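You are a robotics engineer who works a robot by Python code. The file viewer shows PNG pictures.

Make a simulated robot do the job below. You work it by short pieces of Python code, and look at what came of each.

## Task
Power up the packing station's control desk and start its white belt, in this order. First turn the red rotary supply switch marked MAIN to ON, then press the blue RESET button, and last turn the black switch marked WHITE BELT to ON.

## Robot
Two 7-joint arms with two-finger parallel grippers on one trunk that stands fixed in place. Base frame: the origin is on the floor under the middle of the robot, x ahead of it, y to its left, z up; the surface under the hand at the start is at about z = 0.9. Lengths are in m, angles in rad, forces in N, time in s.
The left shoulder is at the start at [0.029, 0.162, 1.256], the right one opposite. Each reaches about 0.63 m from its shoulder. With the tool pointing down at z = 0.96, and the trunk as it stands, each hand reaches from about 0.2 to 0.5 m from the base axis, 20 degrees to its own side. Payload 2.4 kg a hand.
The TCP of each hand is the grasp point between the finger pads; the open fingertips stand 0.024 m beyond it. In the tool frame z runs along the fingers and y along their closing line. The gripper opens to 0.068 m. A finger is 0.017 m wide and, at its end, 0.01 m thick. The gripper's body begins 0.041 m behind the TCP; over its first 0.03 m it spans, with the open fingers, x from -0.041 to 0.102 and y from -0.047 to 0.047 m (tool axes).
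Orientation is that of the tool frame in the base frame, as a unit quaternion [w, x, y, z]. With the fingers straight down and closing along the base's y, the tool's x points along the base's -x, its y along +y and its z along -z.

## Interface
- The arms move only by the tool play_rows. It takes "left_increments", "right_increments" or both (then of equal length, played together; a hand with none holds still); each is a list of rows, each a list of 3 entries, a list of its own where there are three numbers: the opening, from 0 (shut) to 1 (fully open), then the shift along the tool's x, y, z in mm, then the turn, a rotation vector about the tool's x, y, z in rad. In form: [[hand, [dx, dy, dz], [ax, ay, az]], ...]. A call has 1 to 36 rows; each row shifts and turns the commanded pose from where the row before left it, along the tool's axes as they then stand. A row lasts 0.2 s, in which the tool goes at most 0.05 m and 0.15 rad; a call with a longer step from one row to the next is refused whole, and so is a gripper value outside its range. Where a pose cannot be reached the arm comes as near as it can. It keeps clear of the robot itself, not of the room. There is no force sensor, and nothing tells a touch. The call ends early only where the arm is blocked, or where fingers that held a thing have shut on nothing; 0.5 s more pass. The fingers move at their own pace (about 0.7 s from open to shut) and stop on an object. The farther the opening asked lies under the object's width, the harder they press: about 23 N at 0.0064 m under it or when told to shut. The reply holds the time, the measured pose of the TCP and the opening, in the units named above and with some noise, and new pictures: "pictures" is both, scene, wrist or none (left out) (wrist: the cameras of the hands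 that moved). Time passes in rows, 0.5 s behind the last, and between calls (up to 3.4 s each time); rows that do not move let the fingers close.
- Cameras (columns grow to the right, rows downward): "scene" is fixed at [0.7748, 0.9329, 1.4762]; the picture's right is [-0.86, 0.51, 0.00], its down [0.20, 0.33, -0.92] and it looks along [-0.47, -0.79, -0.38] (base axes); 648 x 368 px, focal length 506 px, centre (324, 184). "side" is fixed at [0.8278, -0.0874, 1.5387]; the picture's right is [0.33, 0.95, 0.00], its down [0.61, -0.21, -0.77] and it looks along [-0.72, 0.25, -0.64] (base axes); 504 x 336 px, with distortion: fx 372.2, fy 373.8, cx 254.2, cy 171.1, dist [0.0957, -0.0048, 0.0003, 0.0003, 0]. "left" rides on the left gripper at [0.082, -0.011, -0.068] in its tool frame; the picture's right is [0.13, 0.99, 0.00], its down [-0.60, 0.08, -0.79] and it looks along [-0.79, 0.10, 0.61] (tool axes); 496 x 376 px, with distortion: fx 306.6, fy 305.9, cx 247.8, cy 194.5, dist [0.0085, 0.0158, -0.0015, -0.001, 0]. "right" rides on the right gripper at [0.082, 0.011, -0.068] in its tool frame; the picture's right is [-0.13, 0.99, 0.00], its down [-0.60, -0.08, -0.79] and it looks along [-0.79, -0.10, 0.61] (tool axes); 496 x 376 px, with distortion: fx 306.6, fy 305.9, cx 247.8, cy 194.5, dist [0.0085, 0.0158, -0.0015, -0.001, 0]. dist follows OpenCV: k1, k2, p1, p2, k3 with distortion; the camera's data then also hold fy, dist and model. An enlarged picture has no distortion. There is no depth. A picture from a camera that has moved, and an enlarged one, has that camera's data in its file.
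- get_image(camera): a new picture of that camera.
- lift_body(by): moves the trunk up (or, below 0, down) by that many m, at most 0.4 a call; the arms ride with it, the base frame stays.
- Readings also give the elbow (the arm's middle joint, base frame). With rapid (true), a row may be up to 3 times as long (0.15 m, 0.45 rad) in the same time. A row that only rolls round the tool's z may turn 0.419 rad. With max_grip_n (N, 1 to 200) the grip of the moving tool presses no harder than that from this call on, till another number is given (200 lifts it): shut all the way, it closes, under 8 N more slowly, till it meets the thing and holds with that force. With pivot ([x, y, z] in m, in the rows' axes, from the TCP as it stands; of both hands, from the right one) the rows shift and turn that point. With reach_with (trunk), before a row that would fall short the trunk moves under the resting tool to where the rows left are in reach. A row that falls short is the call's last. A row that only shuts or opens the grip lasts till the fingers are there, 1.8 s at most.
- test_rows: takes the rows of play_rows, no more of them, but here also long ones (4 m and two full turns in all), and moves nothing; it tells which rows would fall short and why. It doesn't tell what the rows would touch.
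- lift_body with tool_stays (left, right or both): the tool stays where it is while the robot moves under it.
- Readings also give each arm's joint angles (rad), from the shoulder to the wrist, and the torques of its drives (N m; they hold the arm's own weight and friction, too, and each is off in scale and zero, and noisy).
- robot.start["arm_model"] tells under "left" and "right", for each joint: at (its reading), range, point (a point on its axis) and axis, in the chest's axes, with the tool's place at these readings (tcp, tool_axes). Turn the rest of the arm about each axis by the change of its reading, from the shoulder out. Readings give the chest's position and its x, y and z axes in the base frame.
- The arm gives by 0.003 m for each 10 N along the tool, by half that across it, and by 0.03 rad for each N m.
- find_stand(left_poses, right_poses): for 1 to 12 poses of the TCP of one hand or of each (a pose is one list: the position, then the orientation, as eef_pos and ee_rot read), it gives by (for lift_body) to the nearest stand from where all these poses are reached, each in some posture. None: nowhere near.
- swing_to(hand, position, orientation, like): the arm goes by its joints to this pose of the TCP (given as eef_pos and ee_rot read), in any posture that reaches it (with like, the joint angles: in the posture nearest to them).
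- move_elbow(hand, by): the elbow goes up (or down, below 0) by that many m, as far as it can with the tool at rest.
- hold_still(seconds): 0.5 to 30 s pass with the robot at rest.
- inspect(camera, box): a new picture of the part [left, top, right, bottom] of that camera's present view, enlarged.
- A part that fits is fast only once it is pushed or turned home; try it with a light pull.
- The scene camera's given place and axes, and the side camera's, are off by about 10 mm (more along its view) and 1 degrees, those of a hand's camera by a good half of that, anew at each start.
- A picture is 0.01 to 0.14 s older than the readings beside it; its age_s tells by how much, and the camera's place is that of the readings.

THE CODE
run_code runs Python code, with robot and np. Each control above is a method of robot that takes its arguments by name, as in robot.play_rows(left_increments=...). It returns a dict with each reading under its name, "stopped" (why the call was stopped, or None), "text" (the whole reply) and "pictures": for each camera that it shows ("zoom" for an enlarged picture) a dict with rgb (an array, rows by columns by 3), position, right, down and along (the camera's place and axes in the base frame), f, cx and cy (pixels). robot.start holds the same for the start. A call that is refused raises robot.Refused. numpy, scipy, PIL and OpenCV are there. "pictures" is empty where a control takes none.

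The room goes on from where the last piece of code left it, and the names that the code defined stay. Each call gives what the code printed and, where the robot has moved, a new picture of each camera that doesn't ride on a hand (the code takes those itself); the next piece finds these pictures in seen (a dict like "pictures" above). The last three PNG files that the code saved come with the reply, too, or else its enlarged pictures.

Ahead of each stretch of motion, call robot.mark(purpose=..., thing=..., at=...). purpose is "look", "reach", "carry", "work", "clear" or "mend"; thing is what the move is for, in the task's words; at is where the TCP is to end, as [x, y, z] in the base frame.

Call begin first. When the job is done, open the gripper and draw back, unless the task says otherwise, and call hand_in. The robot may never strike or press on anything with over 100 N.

Request:
begin()

```text
The code runs in /workdir/runs/start0.
clock: 0.0
left_eef_pos: [0.2671, 0.2393, 1.276]
left_ee_rot: [0.0, -0.001, 1.0, -0.001]
left_width: 0.068
left_joint angles: [-0.084, 2.21, 0.557, 1.918, 2.299, -1.665, 0.609]
left_joint torques: [2.79, 4.05, 2.05, -1.27, 0.0, -0.04, 0.0]
left_elbow: [0.0708, 0.3471, 1.404]
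right_eef_pos: [0.366, -0.0577, 1.2839]
right_ee_rot: [-0.001, 0.0, 1.0, -0.001]
right_width: 0.0684
right_joint angles: [1.997, 0.344, -1.328, 1.306, 1.85, -2.011, 1.07]
right_joint torques: [8.81, -0.37, 3.4, -0.59, 0.05, 0.05, 0.07]
right_elbow: [0.2429, -0.2209, 1.3514]
trunk travel left (down, up): [-0.469, 0.38]
chest position: [0.0153, 0.0016, 1.2569]
chest axes: [[0.9991, -0.0001, -0.0424], [0.0, 1.0, -0.0012], [0.0424, 0.0012, 0.9991]]
at 0 s; pictures: scene, side
```

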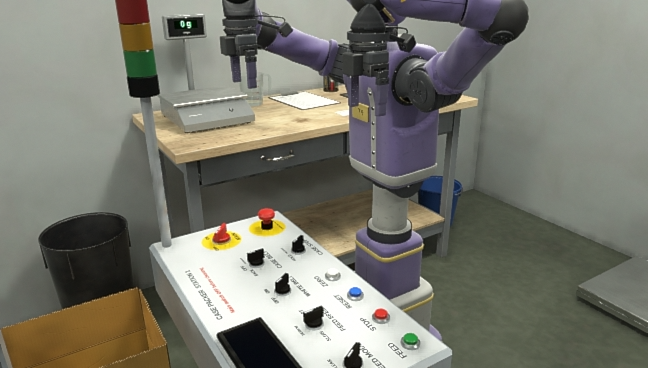

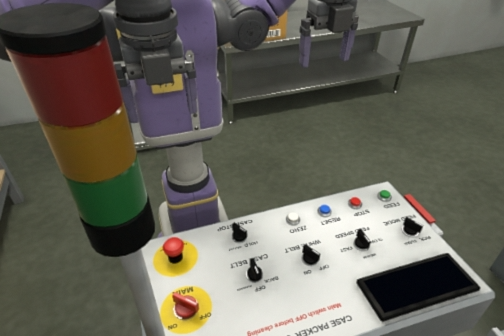

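```python
from PIL import Image
import json
print(robot.start.keys())
print(json.dumps(robot.start['arm_model'],default=lambda x:np.array(x).tolist()))
def save(p,n):
    Image.fromarray(np.asarray(p['rgb']).astype(np.uint8)).save(n)
def meta(p): return {k:v for k,v in p.items() if k!='rgb'}
for k,p in robot.start['pictures'].items(): print(k,meta(p))
L0=robot.get_image(camera='left')['pictures']['left']; R0=robot.get_image(camera='right')['pictures']['right']
print(meta(L0)); print(meta(R0))
save(L0,'L0.png'); save(R0,'R0.png')
z=robot.inspect(camera='side',box=[130,170,504,336])['pictures']['zoom']; print(meta(z), z['rgb'].shape); save(z,'z.png')
```

```text
dict_keys(['stopped', 'text', 'clock', 'left_eef_pos', 'left_ee_rot', 'left_width', 'left_joint angles', 'left_joint torques', 'left_elbow', 'right_eef_pos', 'right_ee_rot', 'right_width', 'right_joint angles', 'right_joint torques', 'right_elbow', 'trunk travel left (down, up)', 'chest position', 'chest axes', 'pictures', 'arm_model'])
{"left": {"at": [-0.0843, 2.20889, 0.55641, 1.91759, 2.29808, -1.66592, 0.60912], "range": [[-1.15192, 2.96706], [-0.40143, 2.56563], [-2.56563, 2.56563], [0.03491, 2.51327], [-2.86234, 2.86234], [-2.00713, 2.00713], [-3.00197, 3.00197]], "point": [[0.0149, 0.0996, 0.0003], [0.0149, 0.1607, 0.0004], [0.0183, 0.2183, 0.0431], [0.0493, 0.3444, 0.1519], [0.1157, 0.3212, 0.179], [0.2376, 0.2358, 0.1987], [0.2401, 0.2359, 0.1437]], "axis": [[0.0001, -1.0, -0.0012], [0.9968, 0.0001, -0.0801], [-0.0477, -0.8026, -0.5947], [0.4717, 0.5067, -0.7216], [-0.8118, 0.569, -0.1312], [-0.5707, -0.8207, -0.028], [-0.0459, -0.0021, 0.9989]], "slides": [false, false, false, false, false, false, false], "tcp": [0.2452, 0.2361, 0.0329], "tool_axes": [[-0.9989, -0.001, -0.0459], [-0.0011, 1.0, 0.0021],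 [0.0459, 0.0021, -0.9989]]}, "right": {"at": [1.99631, 0.34366, -1.32767, 1.30586, 1.85075, -2.01114, 1.06954], "range": [[-1.15192, 2.96706], [-0.40143, 2.56563], [-2.56563, 2.56563], [0.03491, 2.51327], [-2.86234, 2.86234], [-2.00713, 2.00713], [-3.00197, 3.00197]], "point": [[0.0149, -0.1026, 0.0001], [0.0149, -0.1638, 0.0], [0.0763, -0.188, 0.0281], [0.2248, -0.2205, 0.103], [0.2744, -0.1793, 0.142], [0.3366, -0.0602, 0.209], [0.339, -0.0601, 0.1541]], "axis": [[0.0001, -1.0, -0.0012], [0.4166, 0.0011, -0.9091], [0.856, -0.3374, 0.3918], [-0.478, -0.2277, 0.8483], [0.4143, 0.7932, 0.4463], [0.8764, -0.4799, 0.0393], [0.0454, 0.0011, -0.999]], "slides": [false, false, false, false, false, false, false], "tcp": [0.3441, -0.06, 0.0432], "tool_axes": [[-0.999, -0.0008, -0.0454], [-0.0008, 1.0, 0.001], [0.0454, 0.0011, -0.999]]}}
scene {'position': array([0.7748, 0.9329, 1.4762]), 'right': array([-0.8583,  0.5131,  0.    ]), 'down': array([ 0.1962,  0.3281, -0.924 ]), 'along': array([-0.4742, -0.7931, -0.3823]), 'f': 505.5, 'cx': 324.0, 'cy': 184.0, 'age_s': 0.068}
right {'position': array([ 0.2842, -0.0444,  1.3507]), 'right': array([ 0.1281,  0.9917, -0.0013]), 'down': array([ 0.6041, -0.077 ,  0.7931]), 'along': array([ 0.7866, -0.1024, -0.609 ]), 'f': 306.6, 'cx': 247.8, 'cy': 194.5, 'fy': 305.9, 'dist': array([ 0.0085,  0.0158, -0.0015, -0.001 ,  0.    ]), 'model': 'radial', 'age_s': 0.042}
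left {'position': array([0.1837, 0.2286, 1.3439]), 'right': array([-0.1302,  0.9915,  0.0011]), 'down': array([0.6055, 0.0786, 0.792 ]), 'along': array([ 0.7852,  0.1038, -0.6105]), 'f': 306.6, 'cx': 247.8, 'cy': 194.5, 'fy': 305.9, 'dist': array([ 0.0085,  0.0158, -0.0015, -0.001 ,  0.    ]), 'model': 'radial', 'age_s': 0.047}
side {'position': array([ 0.8278, -0.0874,  1.5387]), 'right': array([0.3252, 0.9457, 0.    ]), 'down': array([ 0.6072, -0.2088, -0.7667]), 'along': array([-0.725 ,  0.2493, -0.6421]), 'f': 372.2, 'cx': 254.2, 'cy': 171.1, 'fy': 373.8, 'dist': array([ 0.0957, -0.0048,  0.0003,  0.0003,  0.    ]), 'model': 'radial', 'age_s': 0.046}
{'position': array([0.1837, 0.2286, 1.3439]), 'right': array([-0.1302,  0.9915,  0.0011]), 'down': array([0.6055, 0.0786, 0.792 ]), 'along': array([ 0.7852,  0.1038, -0.6105]), 'f': 306.6, 'cx': 247.8, 'cy': 194.5, 'fy': 305.9, 'dist': array([ 0.0085,  0.0158, -0.0015, -0.001 ,  0.    ]), 'model': 'radial', 'age_s': 0.047}
{'position': array([ 0.2842, -0.0444,  1.3507]), 'right': array([ 0.1281,  0.9917, -0.0013]), 'down': array([ 0.6041, -0.077 ,  0.7931]), 'along': array([ 0.7866, -0.1024, -0.609 ]), 'f': 306.6, 'cx': 247.8, 'cy': 194.5, 'fy': 305.9, 'dist': array([ 0.0085,  0.0158, -0.0015, -0.001 ,  0.    ]), 'model': 'radial', 'age_s': 0.042}
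{'position': array([ 0.8278, -0.0874,  1.5387]), 'right': array([0.3252, 0.9457, 0.    ]), 'down': array([ 0.6072, -0.2088, -0.7667]), 'along': array([-0.725 ,  0.2493, -0.6421]), 'f': 516.4, 'cx': 170.5, 'cy': 98.9, 'age_s': 0.046} (332, 504, 3)
at 0 s; pictures: L0.png, R0.png, z.png
```

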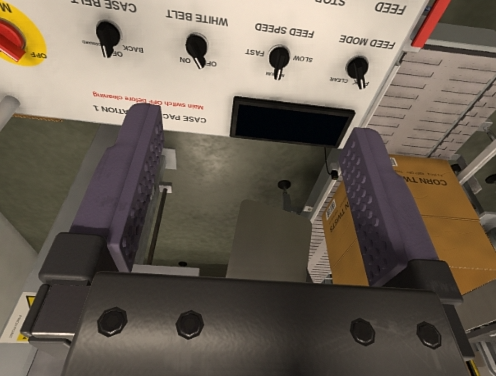

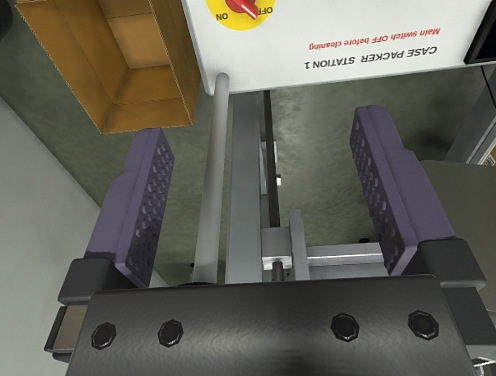

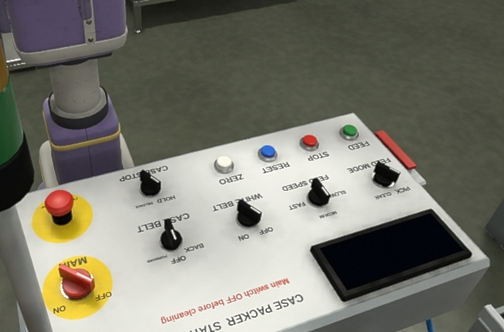

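```python
Z={}
def zoom(cam,box,name):
    z=robot.inspect(camera=cam,box=box)['pictures']['zoom']; Z[name]=z; save(z,name+'.png'); print(name,z['rgb'].shape,z['f'],z['cx'],z['cy']); return z
zoom('side',[140,260,254,336],'s_main')
zoom('side',[270,195,390,280],'s_wb')
zoom('scene',[190,200,310,268],'c_main')
```

```text
s_main (332, 504, 3) 1669.2 504.9 -391.6
s_wb (332, 504, 3) 1468.9 -43.6 -92.8
c_main (368, 648, 3) 2729.9 723.6 -86.0
at 0 s; pictures: s_main.png, s_wb.png, c_main.png
```

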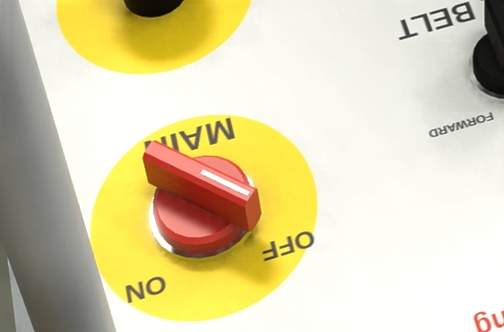

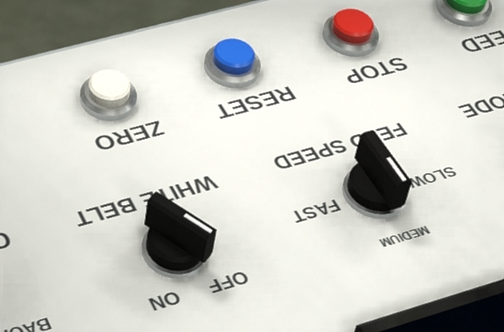

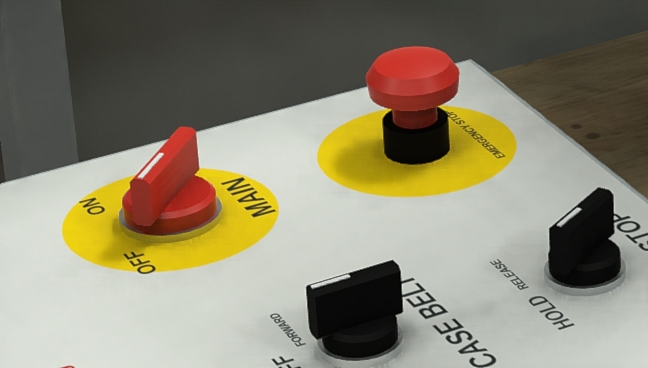

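```python
zoom('scene',[260,250,400,330],'c_wb')
zoom('left',[0,0,240,130],'l_a')
zoom('right',[180,0,310,100],'r_a')
```

```text
c_wb (368, 648, 3) 2325.5 296.4 -303.6
l_a (375, 496, 3) 643.5 511.9 406.2
r_a (375, 496, 3) 1163.9 258.3 733.4
at 0 s; pictures: c_wb.png, l_a.png, r_a.png
```

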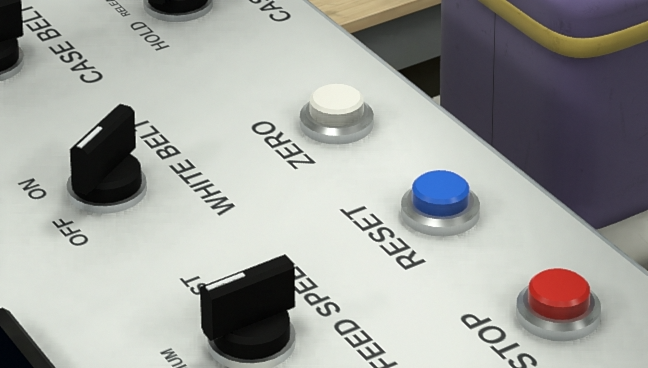

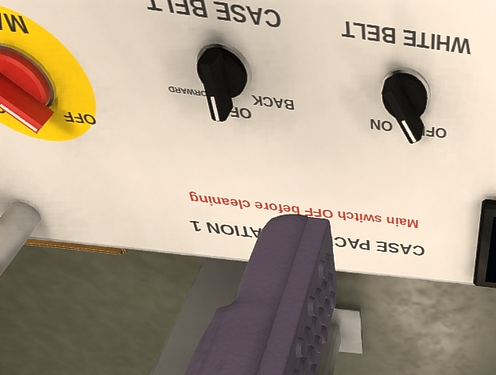

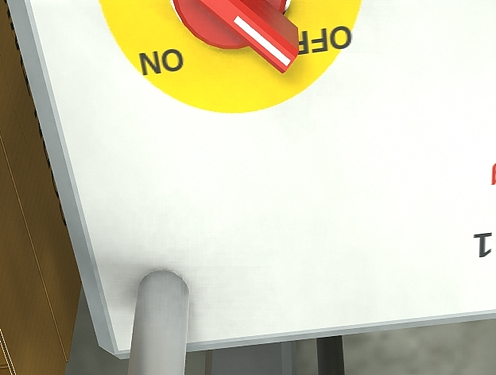

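```python
import cv2
from scipy.spatial.transform import Rotation as Rot
from scipy.optimize import least_squares
np.set_printoptions(precision=4,suppress=True,linewidth=160)
def camR(p): 
    M=np.array([p['right'],p['down'],p['along']]).T
    u,s,vt=np.linalg.svd(M); return u@vt
def ray(p,uv):
    K=np.array([[p['f'],0,p['cx']],[0,p.get('fy',p['f']),p['cy']],[0,0,1.]])
    d=np.array(p.get('dist',np.zeros(5)),float)
    xy=cv2.undistortPoints(np.array([[uv]],float),K,d)[0,0]
    v=camR(p)@np.array([xy[0],xy[1],1]); return np.array(p['position']),v/np.linalg.norm(v)
def tri(obs):
    A=np.zeros((3,3));b=np.zeros(3);rs=[]
    for p,uv in obs:
        o,v=ray(p,uv);M=np.eye(3)-np.outer(v,v);A+=M;b+=M@o;rs.append((o,M))
    x=np.linalg.solve(A,b); return x,[round(1000*np.linalg.norm(M@(x-o)),1) for o,M in rs]
OBS={
'main_o':[('s_main',(249,193)),('c_main',(141,177)),('r_a',(286,68)),('l_a',(37,129))],
'main_i':[('s_main',(202,171)),('c_main',(161,154)),('r_a',(237,19))],
'wb_o':[('s_wb',(213,231)),('c_wb',(79,146)),('l_a',(413,141))],
'wb_i':[('s_wb',(186,215)),('c_wb',(100,127)),('l_a',(402,121))],
'reset':[('s_wb',(233,51)),('c_wb',(441,186))],
'zero':[('s_wb',(109,83)),('c_wb',(336,98))],
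'stop':[('s_wb',(353,22)),('c_wb',(559,285))],
'cb_o':[('c_main',(313,285)),('l_a',(215,120))],
'cb_i':[('c_main',(349,276)),('l_a',(210,96))],
'fs_o':[('s_wb',(405,179)),('c_wb',(207,286))],
'fs_i':[('s_wb',(388,156)),('c_wb',(243,273))],
'mainON':[('s_main',(145,289)),('c_main',(91,206)),('r_a',(162,62))],
'wbON':[('s_wb',(164,300)),('c_wb',(32,188)),('l_a',(381,125))],
}
for k,o in OBS.items():
    print(k,*tri([(Z[n],uv) for n,uv in o]))
```

```text
main_o [ 0.4576 -0.0625  0.9333] [np.float64(5.2), np.float64(6.6), np.float64(4.6), np.float64(6.3)]
main_i [ 0.4437 -0.0782  0.9367] [np.float64(5.1), np.float64(5.4), np.float64(6.8)]
wb_o [0.4299 0.1886 0.9348] [np.float64(1.6), np.float64(4.7), np.float64(5.5)]
wb_i [0.4163 0.1807 0.9349] [np.float64(2.1), np.float64(4.8), np.float64(5.9)]
reset [0.3053 0.2644 0.9189] [np.float64(0.2), np.float64(0.2)]
zero [0.3066 0.1846 0.9194] [np.float64(0.6), np.float64(0.6)]
stop [0.3053 0.3443 0.9191] [np.float64(1.5), np.float64(1.5)]
cb_o [0.4337 0.059  0.9338] [np.float64(5.2), np.float64(5.2)]
cb_i [0.4181 0.0589 0.933 ] [np.float64(5.5), np.float64(5.5)]
fs_o [0.4335 0.2958 0.9375] [np.float64(0.6), np.float64(0.6)]
fs_i [0.4175 0.2956 0.9376] [np.float64(0.2), np.float64(0.2)]
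mainON [ 0.4669 -0.1094  0.9033] [np.float64(5.4), np.float64(5.4), np.float64(6.8)]
wbON [0.4399 0.1614 0.9016] [np.float64(2.8), np.float64(5.0), np.float64(6.5)]
at 0 s; pictures: none, as the robot has not moved
```

```python
CAMOF={'s':'side','c':'scene','l':'left','r':'right'}
cams=['side','scene','left','right']
def adj(p,c6):
    q=dict(p); R=camR(p); q['position']=np.array(p['position'])+R@c6[:3]
    R2=R@Rot.from_rotvec(c6[3:]).as_matrix(); q['right'],q['down'],q['along']=R2.T; return q
def proj(p,X):
    X=np.atleast_2d(X); R=camR(p); Y=(X-np.array(p['position']))@R
    x=Y[:,0]/Y[:,2];y=Y[:,1]/Y[:,2]
    d=np.array(p.get('dist',np.zeros(5)),float);r2=x*x+y*y;k=1+d[0]*r2+d[1]*r2**2+d[4]*r2**3
    xd=x*k+2*d[2]*x*y+d[3]*(r2+2*x*x);yd=y*k+d[2]*(r2+2*y*y)+2*d[3]*x*y
    return np.c_[p['f']*xd+p['cx'],p.get('fy',p['f'])*yd+p['cy']]
def BA(OBS,verbose=True):
    names=list(OBS);X0=np.array([tri([(Z[n],uv) for n,uv in OBS[k]])[0] for k in names])
    def res(x):
        C=x[:24].reshape(4,6);X=x[24:].reshape(-1,3);r=[]
        for i,c in enumerate(cams):
            s=1 if i<2 else .55
            r+=list(C[i,:3]/(np.array([.006,.006,.009])*s))+list(C[i,3:]/(np.radians(.6)*s))
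        for j,k in enumerate(names):
            for n,uv in OBS[k]:
                ci=cams.index(CAMOF[n[0]]);p=adj(Z[n],C[ci]);f0=[372,505,306,306][ci]
                r+=list((proj(p,X[j])[0]-uv)/(0.4*Z[n]['f']/f0))
        return np.array(r)
    s=least_squares(res,np.r_[np.zeros(24),X0.ravel()],x_scale=0.01)
    C=s.x[:24].reshape(4,6);X=s.x[24:].reshape(-1,3);cov=np.linalg.inv(s.jac.T@s.jac);sd=np.sqrt(np.diag(cov))[24:].reshape(-1,3)
    if verbose:
        print('cost',s.cost,len(s.fun)-len(s.x));print(C)
        for k,x,e in zip(names,X,sd):print(k,x,e)
    return dict(zip(cams,C)),dict(zip(names,X))
C,P=BA(OBS)
def rect(p,z,x0,x1,y0,y1,s=2000):
    xs=np.arange(x1,x0,-1/s);ys=np.arange(y1,y0,-1/s)
    XX,YY=np.meshgrid(xs,ys,indexing='ij');uv=proj(p,np.c_[XX.ravel(),YY.ravel(),np.full(XX.size,z)]).astype(np.float32)
    return cv2.remap(np.asarray(p['rgb']).astype(np.uint8),uv[:,0].reshape(XX.shape),uv[:,1].reshape(XX.shape),cv2.INTER_CUBIC)
ims=[rect(adj(Z[n],C[CAMOF[n[0]]]),P['mainON'][2],.38,.50,-.14,-.02,3000) for n in ['s_main','c_main','r_a']]
ims2=[rect(adj(Z[n],C[CAMOF[n[0]]]),P['wbON'][2],.35,.47,.12,.24,3000) for n in ['s_wb','c_wb','l_a']]
Image.fromarray(np.vstack([np.hstack([i[:360,:360] for i in ims]),np.hstack([i[:360,:360] for i in ims2])])).save('rect.png')
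zoom('scene',[90,0,330,270],'c_tower')
```

```text
cost 8.103153581762886 27
[[ 0.0021  0.0008  0.0026  0.0014  0.003  -0.0149]
 [-0.0026  0.001   0.0009 -0.0039  0.0102  0.0016]
 [ 0.0007  0.0013  0.0002 -0.0018 -0.0005 -0.0032]
 [-0.0012 -0.001  -0.0021  0.001  -0.0003 -0.0031]]
main_o [ 0.4561 -0.0594  0.9318] [0.0036 0.0032 0.0055]
main_i [ 0.44   -0.0745  0.9309] [0.0035 0.0033 0.0057]
wb_o [0.4289 0.1936 0.9352] [0.0034 0.0028 0.005 ]
wb_i [0.4154 0.1858 0.9352] [0.0034 0.0028 0.005 ]
reset [0.302  0.2725 0.917 ] [0.0037 0.0031 0.0056]
zero [0.3029 0.1927 0.9164] [0.0036 0.003  0.0056]
stop [0.3024 0.3524 0.9184] [0.0038 0.0034 0.0056]
cb_o [0.4315 0.0629 0.9341] [0.0035 0.0028 0.0052]
cb_i [0.416  0.0629 0.933 ] [0.0035 0.0028 0.0053]
fs_o [0.431  0.3043 0.9373] [0.0036 0.0032 0.0049]
fs_i [0.415  0.304  0.9371] [0.0036 0.0032 0.005 ]
mainON [ 0.4633 -0.1058  0.8975] [0.0037 0.0035 0.006 ]
wbON [0.439  0.167  0.9023] [0.0035 0.0028 0.0052]
c_tower (368, 648, 3) 689.0 441.6 250.8
at 0 s; pictures: rect.png, c_tower.png
```

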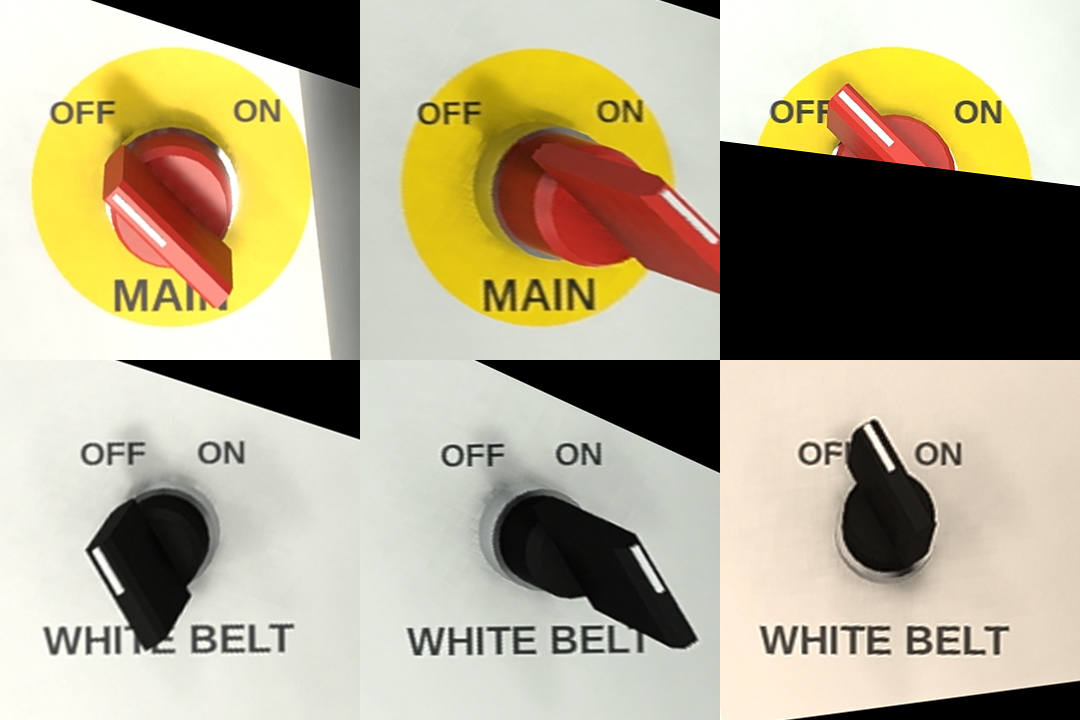

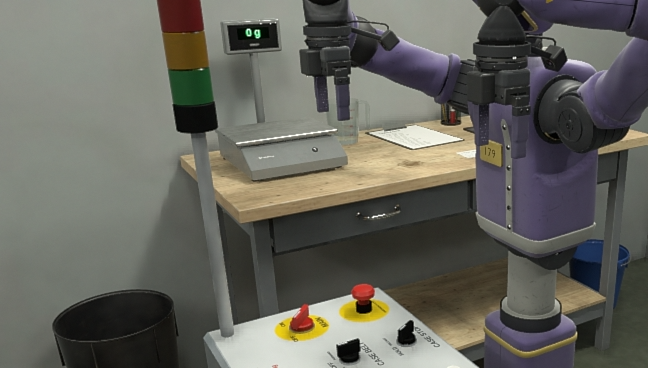

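```python
def A(n): return adj(Z[n],C[CAMOF[n[0]]])
def onz(p,uv,z):
    o,v=ray(p,uv); return o+v*(z-o[2])/v[2]
Z['s_full']=robot.start['pictures']['side'];Z['c_full']=robot.start['pictures']['scene'];Z['l_0']=L0;Z['r_0']=R0
print('pole',onz(A('r_a'),(162,290),.9),onz(A('c_tower'),(227,333),.9))
print('tower base',tri([(A('c_full'),(144,87)),(A('s_full'),(118,222))]))
print('estop top',tri([(A('c_main'),(412,62)),(A('s_full'),(173,244))]))
def Rq(q): return Rot.from_quat([q[1],q[2],q[3],q[0]])
def qR(R): q=R.as_quat(); return [q[3],q[0],q[1],q[2]]
RD=Rq([0,0,1,0])
def Ryaw(d): return Rot.from_euler('z',d,degrees=True)*RD
def rows_from(p0,R0,poses):
    rows=[];p=np.array(p0,float);R=R0
    for g,p1,R1 in poses:
        rows.append([float(g),(R.inv().apply(np.array(p1)-p)*1000).tolist(),(R.inv()*R1).as_rotvec().tolist()]);p=np.array(p1,float);R=R1
    return rows
def ease(n):
    t=np.arange(1,n+1)/n; return 0.35*t+0.65*(3*t*t-2*t**3)
def seg(p0,R0,g0,p1,R1,g1,n):
    p0=np.array(p0,float);p1=np.array(p1,float);rv=(R0.inv()*R1).as_rotvec()
    return [(g0+(g1-g0)*s,p0+(p1-p0)*s,R0*Rot.from_rotvec(rv*s)) for s in ease(n)]
S=robot.start
pr=np.array(S['right_eef_pos']);Rr=Rq(S['right_ee_rot']);pl=np.array(S['left_eef_pos']);Rl=Rq(S['left_ee_rot'])
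M=np.array([.4377,-.0773]);W=np.array([.411,.184]);B=np.array([.302,.2725])
ps=seg(pr,Rr,1,[*M,1.0],Ryaw(45),.6,10)+seg([*M,1.0],Ryaw(45),.6,[*M,.941],Ryaw(45),.6,3)+seg([*M,.941],Ryaw(45),.6,[*M,.941],Ryaw(-47),.6,10)+seg([*M,.941],Ryaw(-47),.6,[.38,-.12,1.1],Ryaw(-47),.6,6)
print(robot.test_rows(right_increments=rows_from(pr,Rr,ps))['text'])
ps=seg(pl,Rl,1,[*B,1.0],Ryaw(30),0,10)+seg([*B,1.0],Ryaw(30),0,[*B,.935],Ryaw(30),0,3)+seg([*B,.935],Ryaw(30),0,[*B,1.0],Ryaw(30),0,2)+seg([*B,1.0],Ryaw(30),0,[*W,1.0],Ryaw(30),.6,5)+seg([*W,1.0],Ryaw(30),.6,[*W,.941],Ryaw(30),.6,3)+seg([*W,.941],Ryaw(30),.6,[*W,.941],Ryaw(-32),.6,6)+seg([*W,.941],Ryaw(-32),.6,[.36,.2,1.1],Ryaw(-32),.6,6)
print(robot.test_rows(left_increments=rows_from(pl,Rl,ps))['text'])
```

```text
pole [ 0.5515 -0.1228  0.9   ] [ 0.5538 -0.1217  0.9   ]
tower base (array([ 0.5536, -0.127 ,  1.2625]), [np.float64(2.6), np.float64(2.6)])
estop top (array([ 0.3213, -0.0777,  0.9435]), [np.float64(0.1), np.float64(0.1)])
every row is in reach
left hand would fall short: row 19, 20, 21, 22, 23, 24, 25, 26, 27, 28, 29, 30, 31 (row 19: joint 1, 2 at its end (1 is at the shoulder); short by 0.012 m and 0.0 rad; another posture of the arm reaches the last pose; with reach_with the robot looks for a place from which the rows are in reach)
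at 0 s; pictures: scene, side
```

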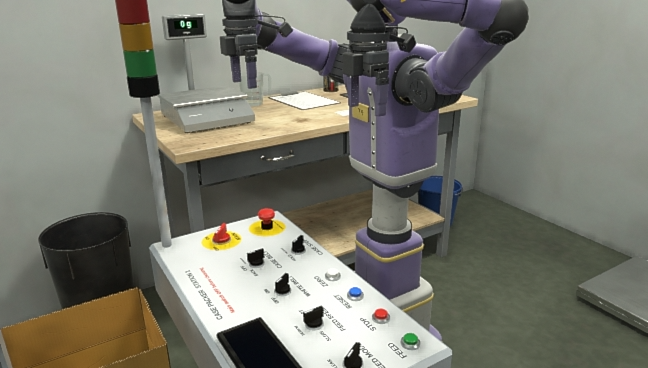

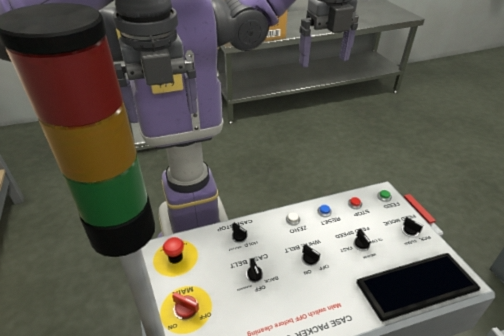

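```python
AM=S['arm_model']
def fk(hand,q,rd=S):
    m=AM[hand];R=np.eye(3);t=np.zeros(3);pts=[]
    for i in range(7):
        a=np.array(m['axis'][i]);a/=np.linalg.norm(a);p=np.array(m['point'][i]);pts.append(R@p+t)
        Ri=Rot.from_rotvec(a*(q[i]-m['at'][i])).as_matrix();t=t+R@(p-Ri@p);R=R@Ri
    Cc=np.array(rd['chest axes']).T;c=np.array(rd['chest position'])
    return Cc@(R@np.array(m['tcp'])+t)+c,Rot.from_matrix(Cc@R@np.array(m['tool_axes']).T),np.array([Cc@p+c for p in pts])
for h in ['left','right']:
    p,R,pts=fk(h,S[h+'_joint angles']);print(p,qR(R),pts[3])
def ik(hand,p,R,q0,w=0.01,elz=None):
    rg=np.array(AM[hand]['range'])
    def f(q):
        a,b,pts=fk(hand,q);r=np.r_[(a-p)*10,(b.inv()*R).as_rotvec()*2,w*(q-q0)]
        return r if elz is None else np.r_[r,(pts[3][2]-elz)*2]
    s=least_squares(f,np.clip(q0,rg[:,0]+1e-3,rg[:,1]-1e-3),bounds=(rg[:,0],rg[:,1]));return s.x,np.linalg.norm(s.fun[:6])
ql=np.array(S['left_joint angles'])
rng=np.random.default_rng(0);rg=np.array(AM['left']['range'])
for name,p,R in [('B',[*B,1.0],Ryaw(30)),('W',[*W,.941],Ryaw(30))]:
  for elz in [1.15,1.22,1.29]:
    sols=[]
    for i in range(25):
        q,e=ik('left',np.array(p),R,rng.uniform(rg[:,0],rg[:,1]),w=1e-4,elz=elz)
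        if e<2e-3 and abs(fk('left',q)[2][3][2]-elz)<.005 and not any(np.abs(q-s).max()<.1 for s in sols): sols.append(q)
    for q in sols: print(name,elz,q.round(2),fk('left',q)[2][3].round(3))
```

```text
[0.2617 0.2373 1.2793] [np.float64(0.0021512930093520273), np.float64(8.852873505572905e-06), np.float64(0.9999975887680119), np.float64(0.00044081535440723446)] [0.071  0.346  1.4064]
[ 0.361  -0.0585  1.2857] [np.float64(0.0021369218662309563), np.float64(0.00016723201811041281), np.float64(0.999997663817844), np.float64(-0.0002792082447752381)] [ 0.2442 -0.2189  1.3507]
B 1.15 [ 0.44  1.07 -0.49  1.92 -2.01  1.69 -2.08] [0.101 0.366 1.15 ]
B 1.15 [ 0.44  1.07 -0.49  1.92  1.13 -1.69  1.07] [0.101 0.366 1.15 ]
B 1.22 [ 1.18  1.28 -1.44  1.92 -1.79  1.35 -1.96] [0.117 0.384 1.22 ]
B 1.22 [ 1.18  1.28 -1.44  1.92  1.35 -1.35  1.18] [0.117 0.384 1.22 ]
B 1.29 [ 1.82 -0.38  2.22  1.92  1.56  0.97  2.19] [0.258 0.093 1.29 ]
B 1.29 [ 2.07  1.11 -2.56  1.92 -1.56  0.97 -1.91] [0.146 0.371 1.29 ]
B 1.29 [ 2.07  1.11 -2.56  1.92  1.58 -0.97  1.23] [0.146 0.371 1.29 ]
B 1.29 [ 1.82 -0.38  2.22  1.92 -1.58 -0.97 -0.95] [0.258 0.093 1.29 ]
B 1.29 [-1.07  2.03  0.58  1.92  1.58 -0.97  1.23] [0.146 0.371 1.29 ]
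W 1.15 [ 1.04  0.6  -1.2   1.2  -2.01  1.43 -2.07] [0.213 0.276 1.15 ]
W 1.15 [ 1.04  0.6  -1.2   1.2   1.13 -1.43  1.07] [0.213 0.276 1.15 ]
W 1.22 [ 1.5   0.57 -2.07  1.2  -1.45  1.02 -2.  ] [0.241 0.272 1.22 ]
W 1.22 [ 1.5   0.57 -2.07  1.2   1.69 -1.02  1.14] [0.241 0.272 1.22 ]
at 0 s; pictures: none, as the robot has not moved
```

```python
CMD={'right':[pr.copy(),Rr,1.0],'left':[pl.copy(),Rl,1.0]}
def yaw(R): 
    E=(R*RD.inv()).as_euler('ZYX',degrees=True); return E.round(2)
def show(r,h):
    print('stopped',r['stopped'],'t',r['clock']);print(h,r[h+'_eef_pos'],yaw(Rq(r[h+'_ee_rot'])),'w',r[h+'_width']);print(' q',r[h+'_joint angles'],'\n tq',r[h+'_joint torques'],'\n elbow',r[h+'_elbow'],'chest',r['chest position'])
def play(h,poses,**kw):
    p,R,g=CMD[h];r=robot.play_rows(**{h+'_increments':rows_from(p,R,poses)},**kw)
    CMD[h]=[np.array(poses[-1][1],float),poses[-1][2],poses[-1][0]];show(r,h);return r
robot.mark(purpose='reach',thing='red rotary supply switch MAIN',at=[float(M[0]),float(M[1]),0.941])
r=play('right',seg(pr,Rr,1,[*M,.995],Ryaw(45),.6,10),pictures='wrist')
Z['r_1']=robot.get_image(camera='right')['pictures']['right'];save(Z['r_1'],'r_1.png');r1=r
zoom('right',[148,0,348,150],'r_1z');zoom('side',[110,200,290,336],'s_1z')
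```

```text
stopped None t 3.1
right [0.4372, -0.0757, 0.9953] [44.77 -0.02 -0.26] w 0.042
 q [1.464, 0.312, -1.714, 1.086, 1.527, -1.337, 0.009] 
 tq [10.56, -1.42, 3.33, 0.07, 0.1, -0.07, 0.02] 
 elbow [0.2631, -0.209, 1.2173] chest [0.0155, 0.0009, 1.2545]
r_1z (375, 496, 3) 761.7 247.1 480.8
s_1z (332, 504, 3) 930.5 385.0 -71.1
at 3 s; pictures: scene, side, r_1.png, r_1z.png, s_1z.png
```

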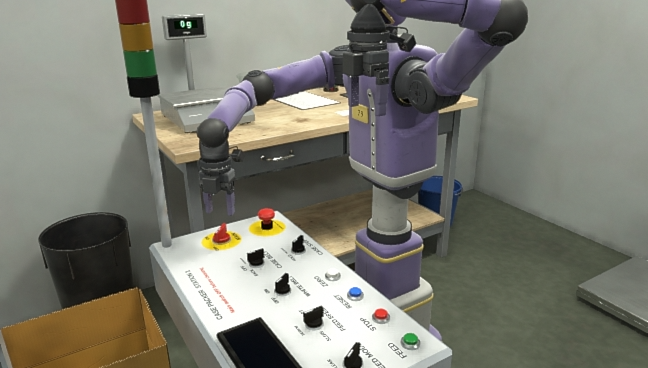

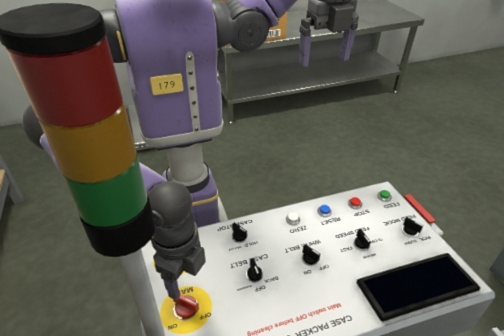

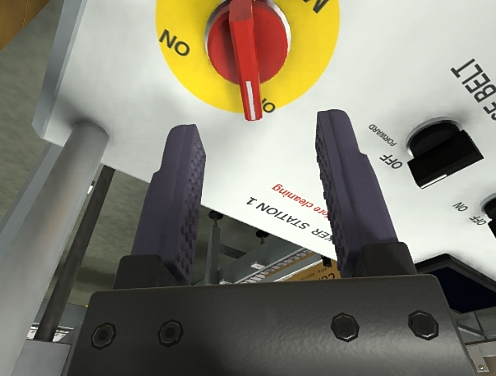

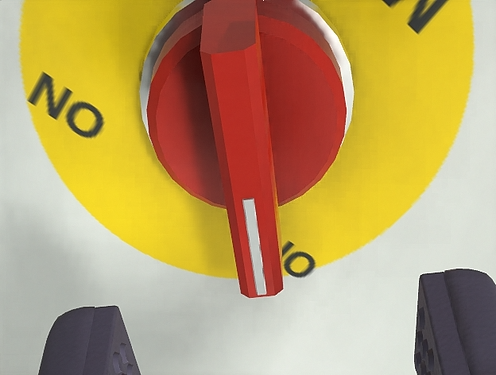

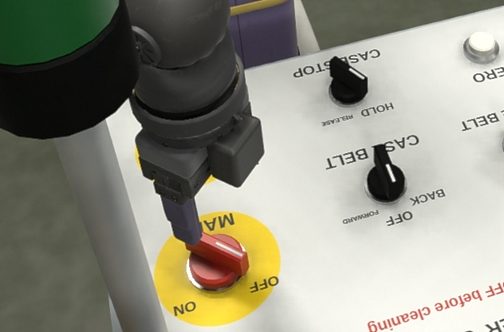

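```python
OBS['main_o'].append(('r_1z',(262,294)));OBS['main_i'].append(('r_1z',(248,199)));OBS['mainON'].append(('r_1z',(67,107)))
OBS['cb_o'].append(('r_1',(421,187)));OBS['cb_i'].append(('r_1',(446,175)));OBS['wbON'].append(('r_1',(460,207)))
OBS['cb_o'].append(('s_1z',(392,181)));OBS['cb_i'].append(('s_1z',(387,166)))
C,P=BA(OBS)
def overlay(n,lines,fn,sc=2):
    p=A(n);im=cv2.resize(np.asarray(p['rgb']).astype(np.uint8),None,fx=sc,fy=sc,interpolation=cv2.INTER_CUBIC)
    for L,col in lines:
        uv=(proj(p,np.array(L))+.5)*sc-.5;cv2.polylines(im,[np.round(uv*16).astype(np.int32)],False,col,1,cv2.LINE_AA,4)
    if fn: Image.fromarray(im).save(fn)
    return im
def circ(c,r,z): t=np.linspace(0,2*np.pi,60);return np.c_[c[0]+r*np.cos(t),c[1]+r*np.sin(t),np.full(60,z)]
def fingers(r,h):
    p=np.array(r[h+'_eef_pos']);R=Rq(r[h+'_ee_rot']);w=r[h+'_width']/2;o=[]
    for s in (1,-1):
        o.append((p+R.apply([[.0085,s*w,-.02],[.0085,s*w,.024],[-.0085,s*w,.024],[-.0085,s*w,-.02]]),(0,255,0)))
        o.append((p+R.apply([[.0085,s*w,.024],[.0085,s*(w+.01),.024]]),(0,255,0)))
    return o
overlay('r_1',fingers(r1,'right')+[(circ(M,.046,.9),(0,0,255))],'ov.png')
zoom('scene',[180,185,290,260],'c_1z')
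```

```text
cost 17.30994074437651 43
[[ 0.0023 -0.0001 -0.     -0.003   0.0007 -0.0073]
 [-0.0048  0.0029 -0.0042 -0.0018  0.0101  0.0124]
 [-0.0014  0.0021  0.0013 -0.003  -0.0033 -0.0075]
 [-0.0049  0.0001  0.0029 -0.0004  0.0002 -0.0045]]
main_o [ 0.4588 -0.0634  0.9337] [0.0015 0.0017 0.0032]
main_i [ 0.4432 -0.0788  0.933 ] [0.0015 0.0017 0.0033]
wb_o [0.4322 0.1896 0.9342] [0.0016 0.0022 0.003 ]
wb_i [0.4187 0.1819 0.9343] [0.0016 0.0021 0.0031]
reset [0.3049 0.2694 0.9143] [0.0022 0.0026 0.0035]
zero [0.3057 0.1894 0.9146] [0.0021 0.0023 0.0035]
stop [0.3054 0.3495 0.9148] [0.0024 0.003  0.0036]
cb_o [0.4345 0.0585 0.9341] [0.0015 0.0018 0.0031]
cb_i [0.4188 0.0592 0.9339] [0.0015 0.0018 0.0031]
fs_o [0.4345 0.3006 0.9352] [0.0019 0.0027 0.0031]
fs_i [0.4184 0.3005 0.9349] [0.0019 0.0027 0.0032]
mainON [ 0.4665 -0.1103  0.8998] [0.0016 0.0017 0.0036]
wbON [0.4428 0.1624 0.9007] [0.0015 0.0021 0.0032]
c_1z (368, 648, 3) 2480.5 760.7 -4.9
at 3 s; pictures: ov.png, c_1z.png
```

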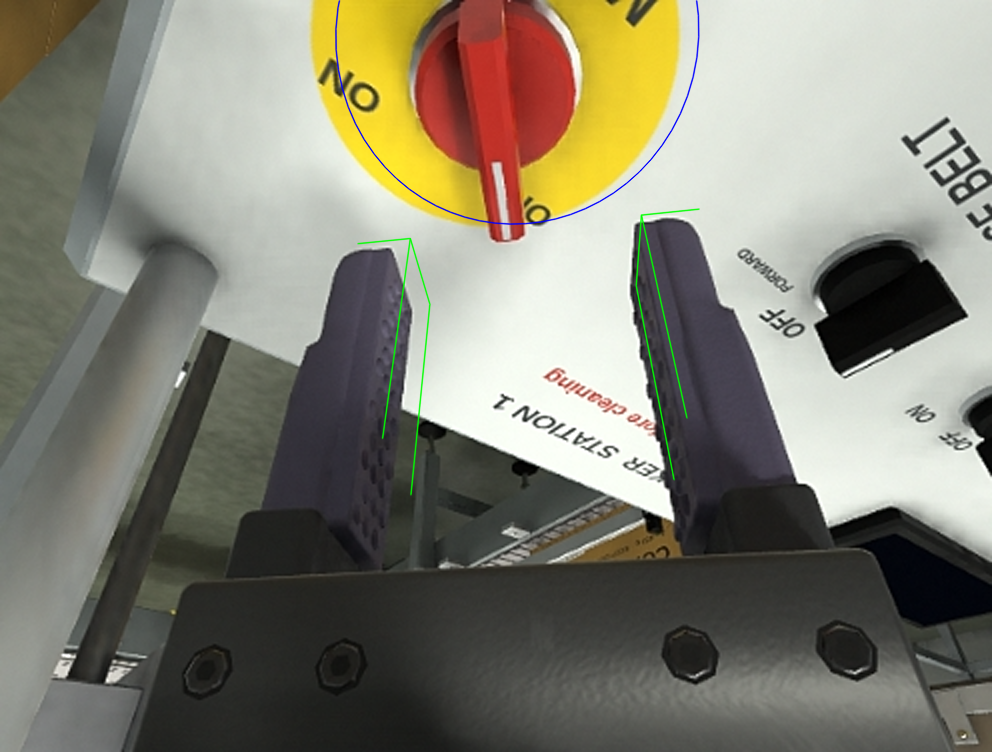

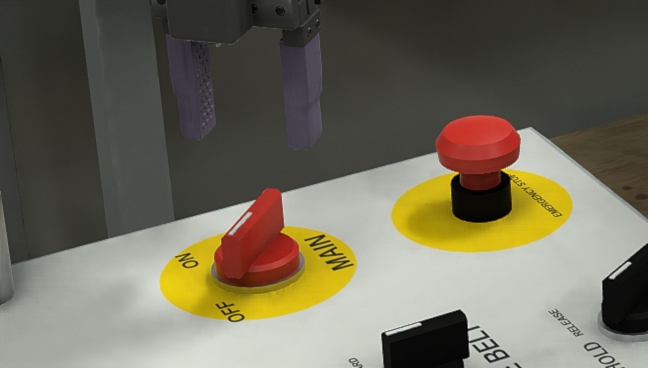

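```python
def tp(r,h,v): return np.array(r[h+'_eef_pos'])+Rq(r[h+'_ee_rot']).apply(v)
# pairs of symmetric finger features: (picture, reading, hand, tool x, extra half width, tool z, uv(-y), uv(+y), sigma px (u,v))
FING=[('r_1',r1,'right',.007,0,.024,(196.5,126),(317.5,113),(1.2,4)),
      ('r_1',r1,'right',-.007,0,.024,(205,153),(315,143),(1.2,4)),
      ('c_1z',r1,'right',0,.005,.024,(198,135),(304,144),(2.5,2.5))]
def BA(OBS,verbose=True):
    names=list(OBS);X0=np.array([tri([(Z[n],uv) for n,uv in OBS[k]])[0] for k in names]);ix={k:i for i,k in enumerate(names)}
    def res(x):
        C=x[:24].reshape(4,6);X=x[24:].reshape(-1,3);r=[]
        for i,c in enumerate(cams):
            s=1 if i<2 else .55
            r+=list(C[i,:3]/(np.array([.006,.006,.009])*s))+list(C[i,3:]/(np.radians(.6)*s))
        PA={n:adj(Z[n],C[cams.index(CAMOF[n[0]])]) for n in Z}
        for j,k in enumerate(names):
            for n,uv in OBS[k]:
                ci=cams.index(CAMOF[n[0]]);f0=[372,505,306,306][ci]
                r+=list((proj(PA[n],X[j])[0]-uv)/((0.4 if ci<2 else 1.0)*Z[n]['f']/f0))
        for n,rd,h,tx,ew,tz,a,b,sg in FING:
            w=rd[h+'_width']/2+ew;uv=proj(PA[n],[tp(rd,h,[tx,-w,tz]),tp(rd,h,[tx,w,tz])])
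            r+=list((uv.mean(0)-(np.array(a)+b)/2)/sg)
        for a,b in [('mainON','wbON'),('cb_o','fs_o'),('zero','stop'),('cb_o','wb_o')]: r.append((X[ix[a],2]-X[ix[b],2])/.0007)
        return np.array(r)
    s=least_squares(res,np.r_[np.zeros(24),X0.ravel()],x_scale=0.01)
    C=s.x[:24].reshape(4,6);X=s.x[24:].reshape(-1,3);cov=np.linalg.inv(s.jac.T@s.jac);sd=np.sqrt(np.diag(cov))[24:].reshape(-1,3)
    if verbose:
        print('cost',s.cost,len(s.fun)-len(s.x));print(C)
        for k,x,e in zip(names,X,sd):print(k,x,e)
    return dict(zip(cams,C)),dict(zip(names,X))
C,P=BA(OBS)
def yellow_fit(n,z,c0):
    p=A(n);im=np.asarray(p['rgb']).astype(np.uint8);hsv=cv2.cvtColor(im,cv2.COLOR_RGB2HSV)
    m=((hsv[...,0]>20)&(hsv[...,0]<35)&(hsv[...,1]>130)).astype(np.uint8)
    pts=np.vstack([c[:,0] for c in cv2.findContours(m,cv2.RETR_EXTERNAL,cv2.CHAIN_APPROX_NONE)[0]])
    pts=pts[(pts[:,1]>2)&(pts[:,0]>2)][::2]
    X=np.array([onz(p,u,z)[:2] for u in pts.astype(float)]);d=np.linalg.norm(X-c0,axis=1);X=X[(d>.040)&(d<.053)]
    return least_squares(lambda v:np.linalg.norm(X-v[:2],axis=1)-v[2],[*c0,.046],loss='cauchy',f_scale=.0003).x
zp=P['mainON'][2]
for n in ['s_main','c_main','r_a','r_1z']: print(n,yellow_fit(n,zp,np.array([.440,-.080])))
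M2=yellow_fit('r_1z',zp,np.array([.440,-.080]))[:2]
overlay('c_1z',fingers(r1,'right')+[(circ(M2,.046,zp),(0,0,255)),(circ(M2,.019,zp+.012),(0,255,255))],'ov.png')
overlay('r_1',fingers(r1,'right')+[(circ(M2,.046,zp),(0,0,255)),(circ(M2,.019,zp+.012),(0,255,255))],'ov2.png');
```

```text
cost 10.042968632221388 53
[[ 0.003  -0.0004  0.0025 -0.0022  0.0004 -0.0046]
 [-0.0028  0.0043 -0.0052 -0.0011  0.0111  0.0148]
 [-0.0014  0.0013 -0.0002 -0.0015 -0.0019 -0.0044]
 [-0.0023 -0.0007  0.0019  0.0021 -0.0027 -0.0072]]
main_o [ 0.4564 -0.0625  0.9332] [0.0008 0.0008 0.0012]
main_i [ 0.4408 -0.0782  0.9328] [0.0008 0.0008 0.0012]
wb_o [0.4302 0.1908 0.9333] [0.0013 0.0017 0.0013]
wb_i [0.4164 0.1826 0.9332] [0.0013 0.0017 0.0014]
reset [0.3025 0.2704 0.9129] [0.0019 0.0023 0.0019]
zero [0.3031 0.1903 0.9133] [0.0017 0.0019 0.0018]
stop [0.303  0.3507 0.9132] [0.0022 0.0027 0.0019]
cb_o [0.432  0.0591 0.9333] [0.001  0.0012 0.0012]
cb_i [0.4166 0.06   0.9326] [0.001  0.0012 0.0012]
fs_o [0.4322 0.3013 0.9335] [0.0016 0.0023 0.0013]
fs_i [0.4162 0.3013 0.9335] [0.0017 0.0023 0.0016]
mainON [ 0.464  -0.1097  0.8998] [0.0009 0.0009 0.0012]
wbON [0.4402 0.1627 0.8999] [0.0012 0.0016 0.0013]
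s_main [ 0.4386 -0.0807  0.0459]
c_main [ 0.4389 -0.0809  0.0459]
r_a [ 0.4385 -0.0803  0.046 ]
r_1z [ 0.4388 -0.0809  0.0466]
at 3 s; pictures: ov.png, ov2.png
```

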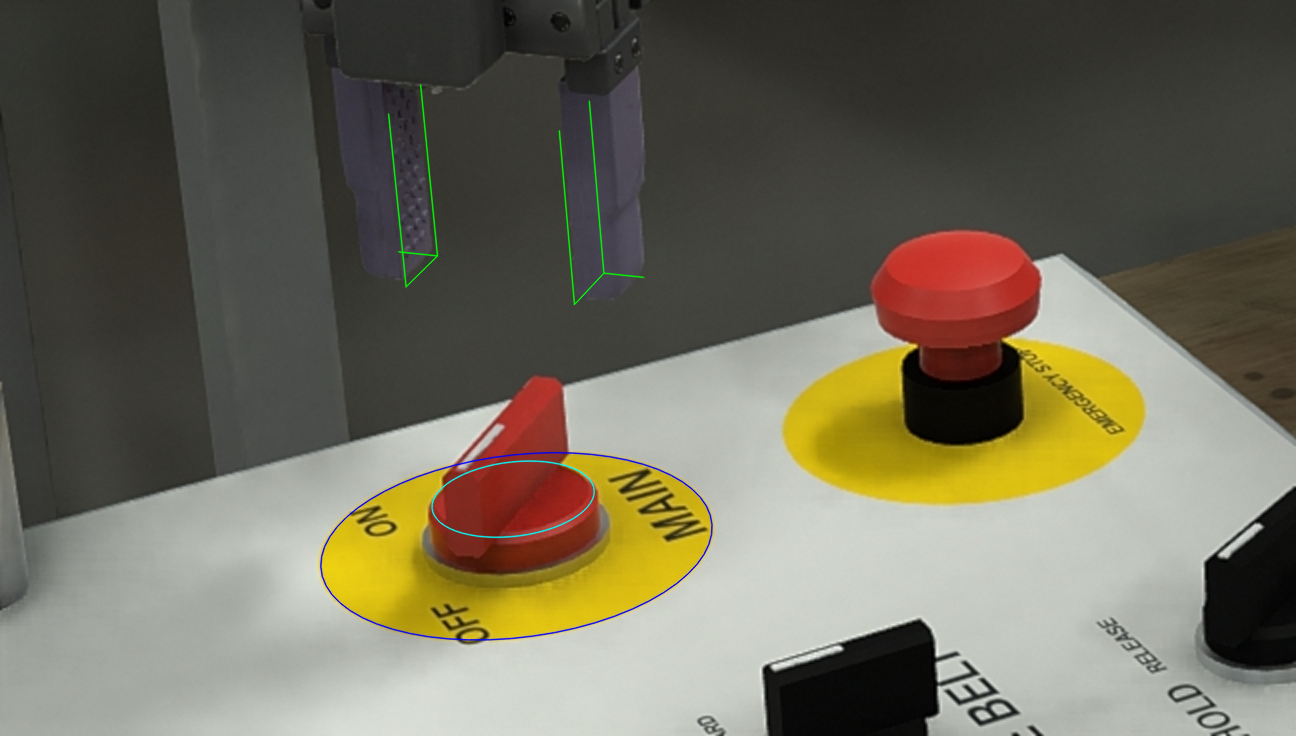

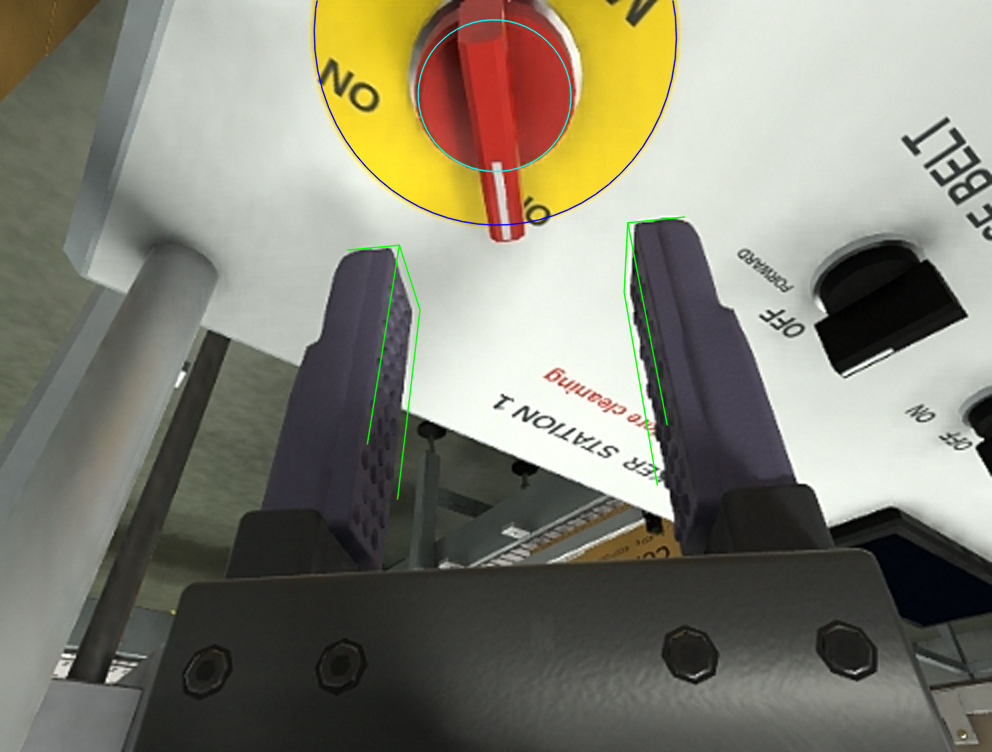

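```python
def now(h,n=4):
    rs=[robot.get_image(camera=h) for _ in range(n)]
    if h+'_eef_pos' not in rs[0]: return None
    return np.mean([r[h+'_eef_pos'] for r in rs],0),Rot.concatenate([Rq(r[h+'_ee_rot']) for r in rs]).mean()
cur=now('right');print(cur and (cur[0],yaw(cur[1])))
if cur is None: cur=(np.array(r1['right_eef_pos']),Rq(r1['right_ee_rot']))
CMD['right'][0]=cur[0]
M=np.array([.4387,-.0807]);zg=.939
p,R,g=CMD['right']
robot.mark(purpose='reach',thing='red rotary supply switch MAIN',at=[float(M[0]),float(M[1]),zg])
r2=play('right',seg(p,R,g,[*M,zg],Ryaw(45),.5,4)+[(0,np.array([*M,zg]),Ryaw(45))],pictures='wrist')
Z['r_2']=r2['pictures']['right'];save(Z['r_2'],'r_2.png');zoom('scene',[180,185,290,260],'c_2z')
```

```text
None
stopped None t 5.0
right [0.4377, -0.0819, 0.9391] [44.92  0.06  0.15] w 0.0087
 q [1.325, 0.248, -1.719, 0.901, 1.484, -1.227, -0.096] 
 tq [11.02, 0.4, 2.89, 0.03, -0.36, 0.02, 0.13] 
 elbow [0.2557, -0.1961, 1.1842] chest [0.0146, 0.0023, 1.2536]
c_2z (368, 648, 3) 2480.5 760.7 -4.9
at 5 s; pictures: scene, side, r_2.png, c_2z.png
```

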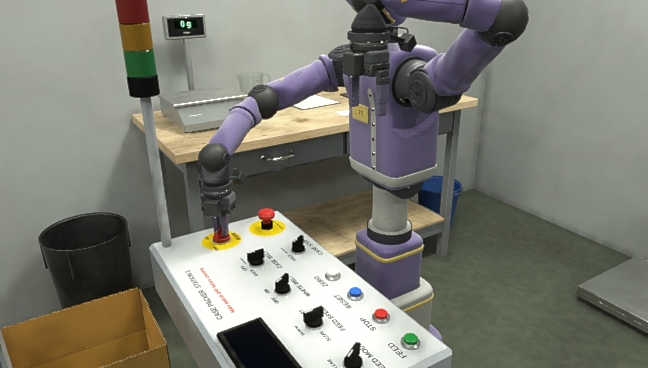

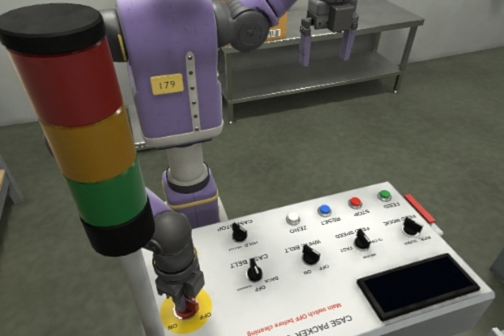

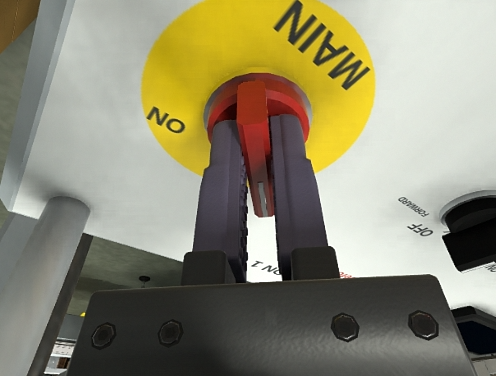

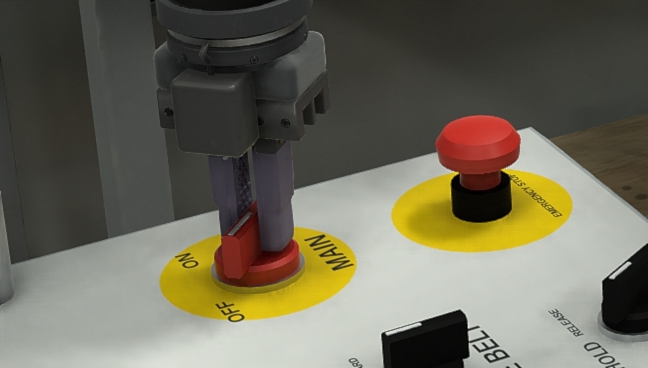

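```python
f=yellow_fit('r_2',zp,M);print(f)
off=Rq(r2['right_ee_rot']).inv().apply(np.r_[f[:2],zg]-np.array(r2['right_eef_pos']));print('axis in tool',off)
assert np.linalg.norm(off[:2])<.003
robot.mark(purpose='work',thing='red rotary supply switch MAIN',at=[float(M[0]),float(M[1]),zg])
p,R,g=CMD['right']
if abs(off[0])<.001:
    st=np.diff(np.r_[0,ease(9)])*np.radians(90)
    r3=robot.play_rows(right_increments=[[0,[0,0,0],[0,0,float(a)]] for a in st],pictures='wrist')
else:
    st=np.array([.6]+[1]*10+[.6]);st*=np.radians(90)/st.sum()
    r3=robot.play_rows(right_increments=[[0,[0,0,0],[0,0,float(a)]] for a in st],pivot=[float(off[0])*.8,0,0],pictures='wrist')
show(r3,'right');CMD['right']=[np.array(r3['right_eef_pos']),Ryaw(-45),0]
Z['r_3']=r3['pictures']['right'];save(Z['r_3'],'r_3.png');zoom('scene',[180,185,290,260],'c_3z')
```

```text
[ 0.4382 -0.0801  0.0463]
axis in tool [-0.0016  0.0009  0.0001]
stopped None t 7.7
right [0.4375, -0.0779, 0.9386] [-44.92   0.15   0.06] w 0.0087
 q [1.307, 0.234, -1.696, 0.878, 1.464, -1.229, 1.463] 
 tq [10.82, 2.63, 2.16, -2.11, -1.06, -0.31, 0.15] 
 elbow [0.2576, -0.1943, 1.1833] chest [0.0145, 0.0046, 1.257]
c_3z (368, 648, 3) 2480.5 760.7 -4.9
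at 8 s; pictures: scene, side, r_3.png, c_3z.png
```

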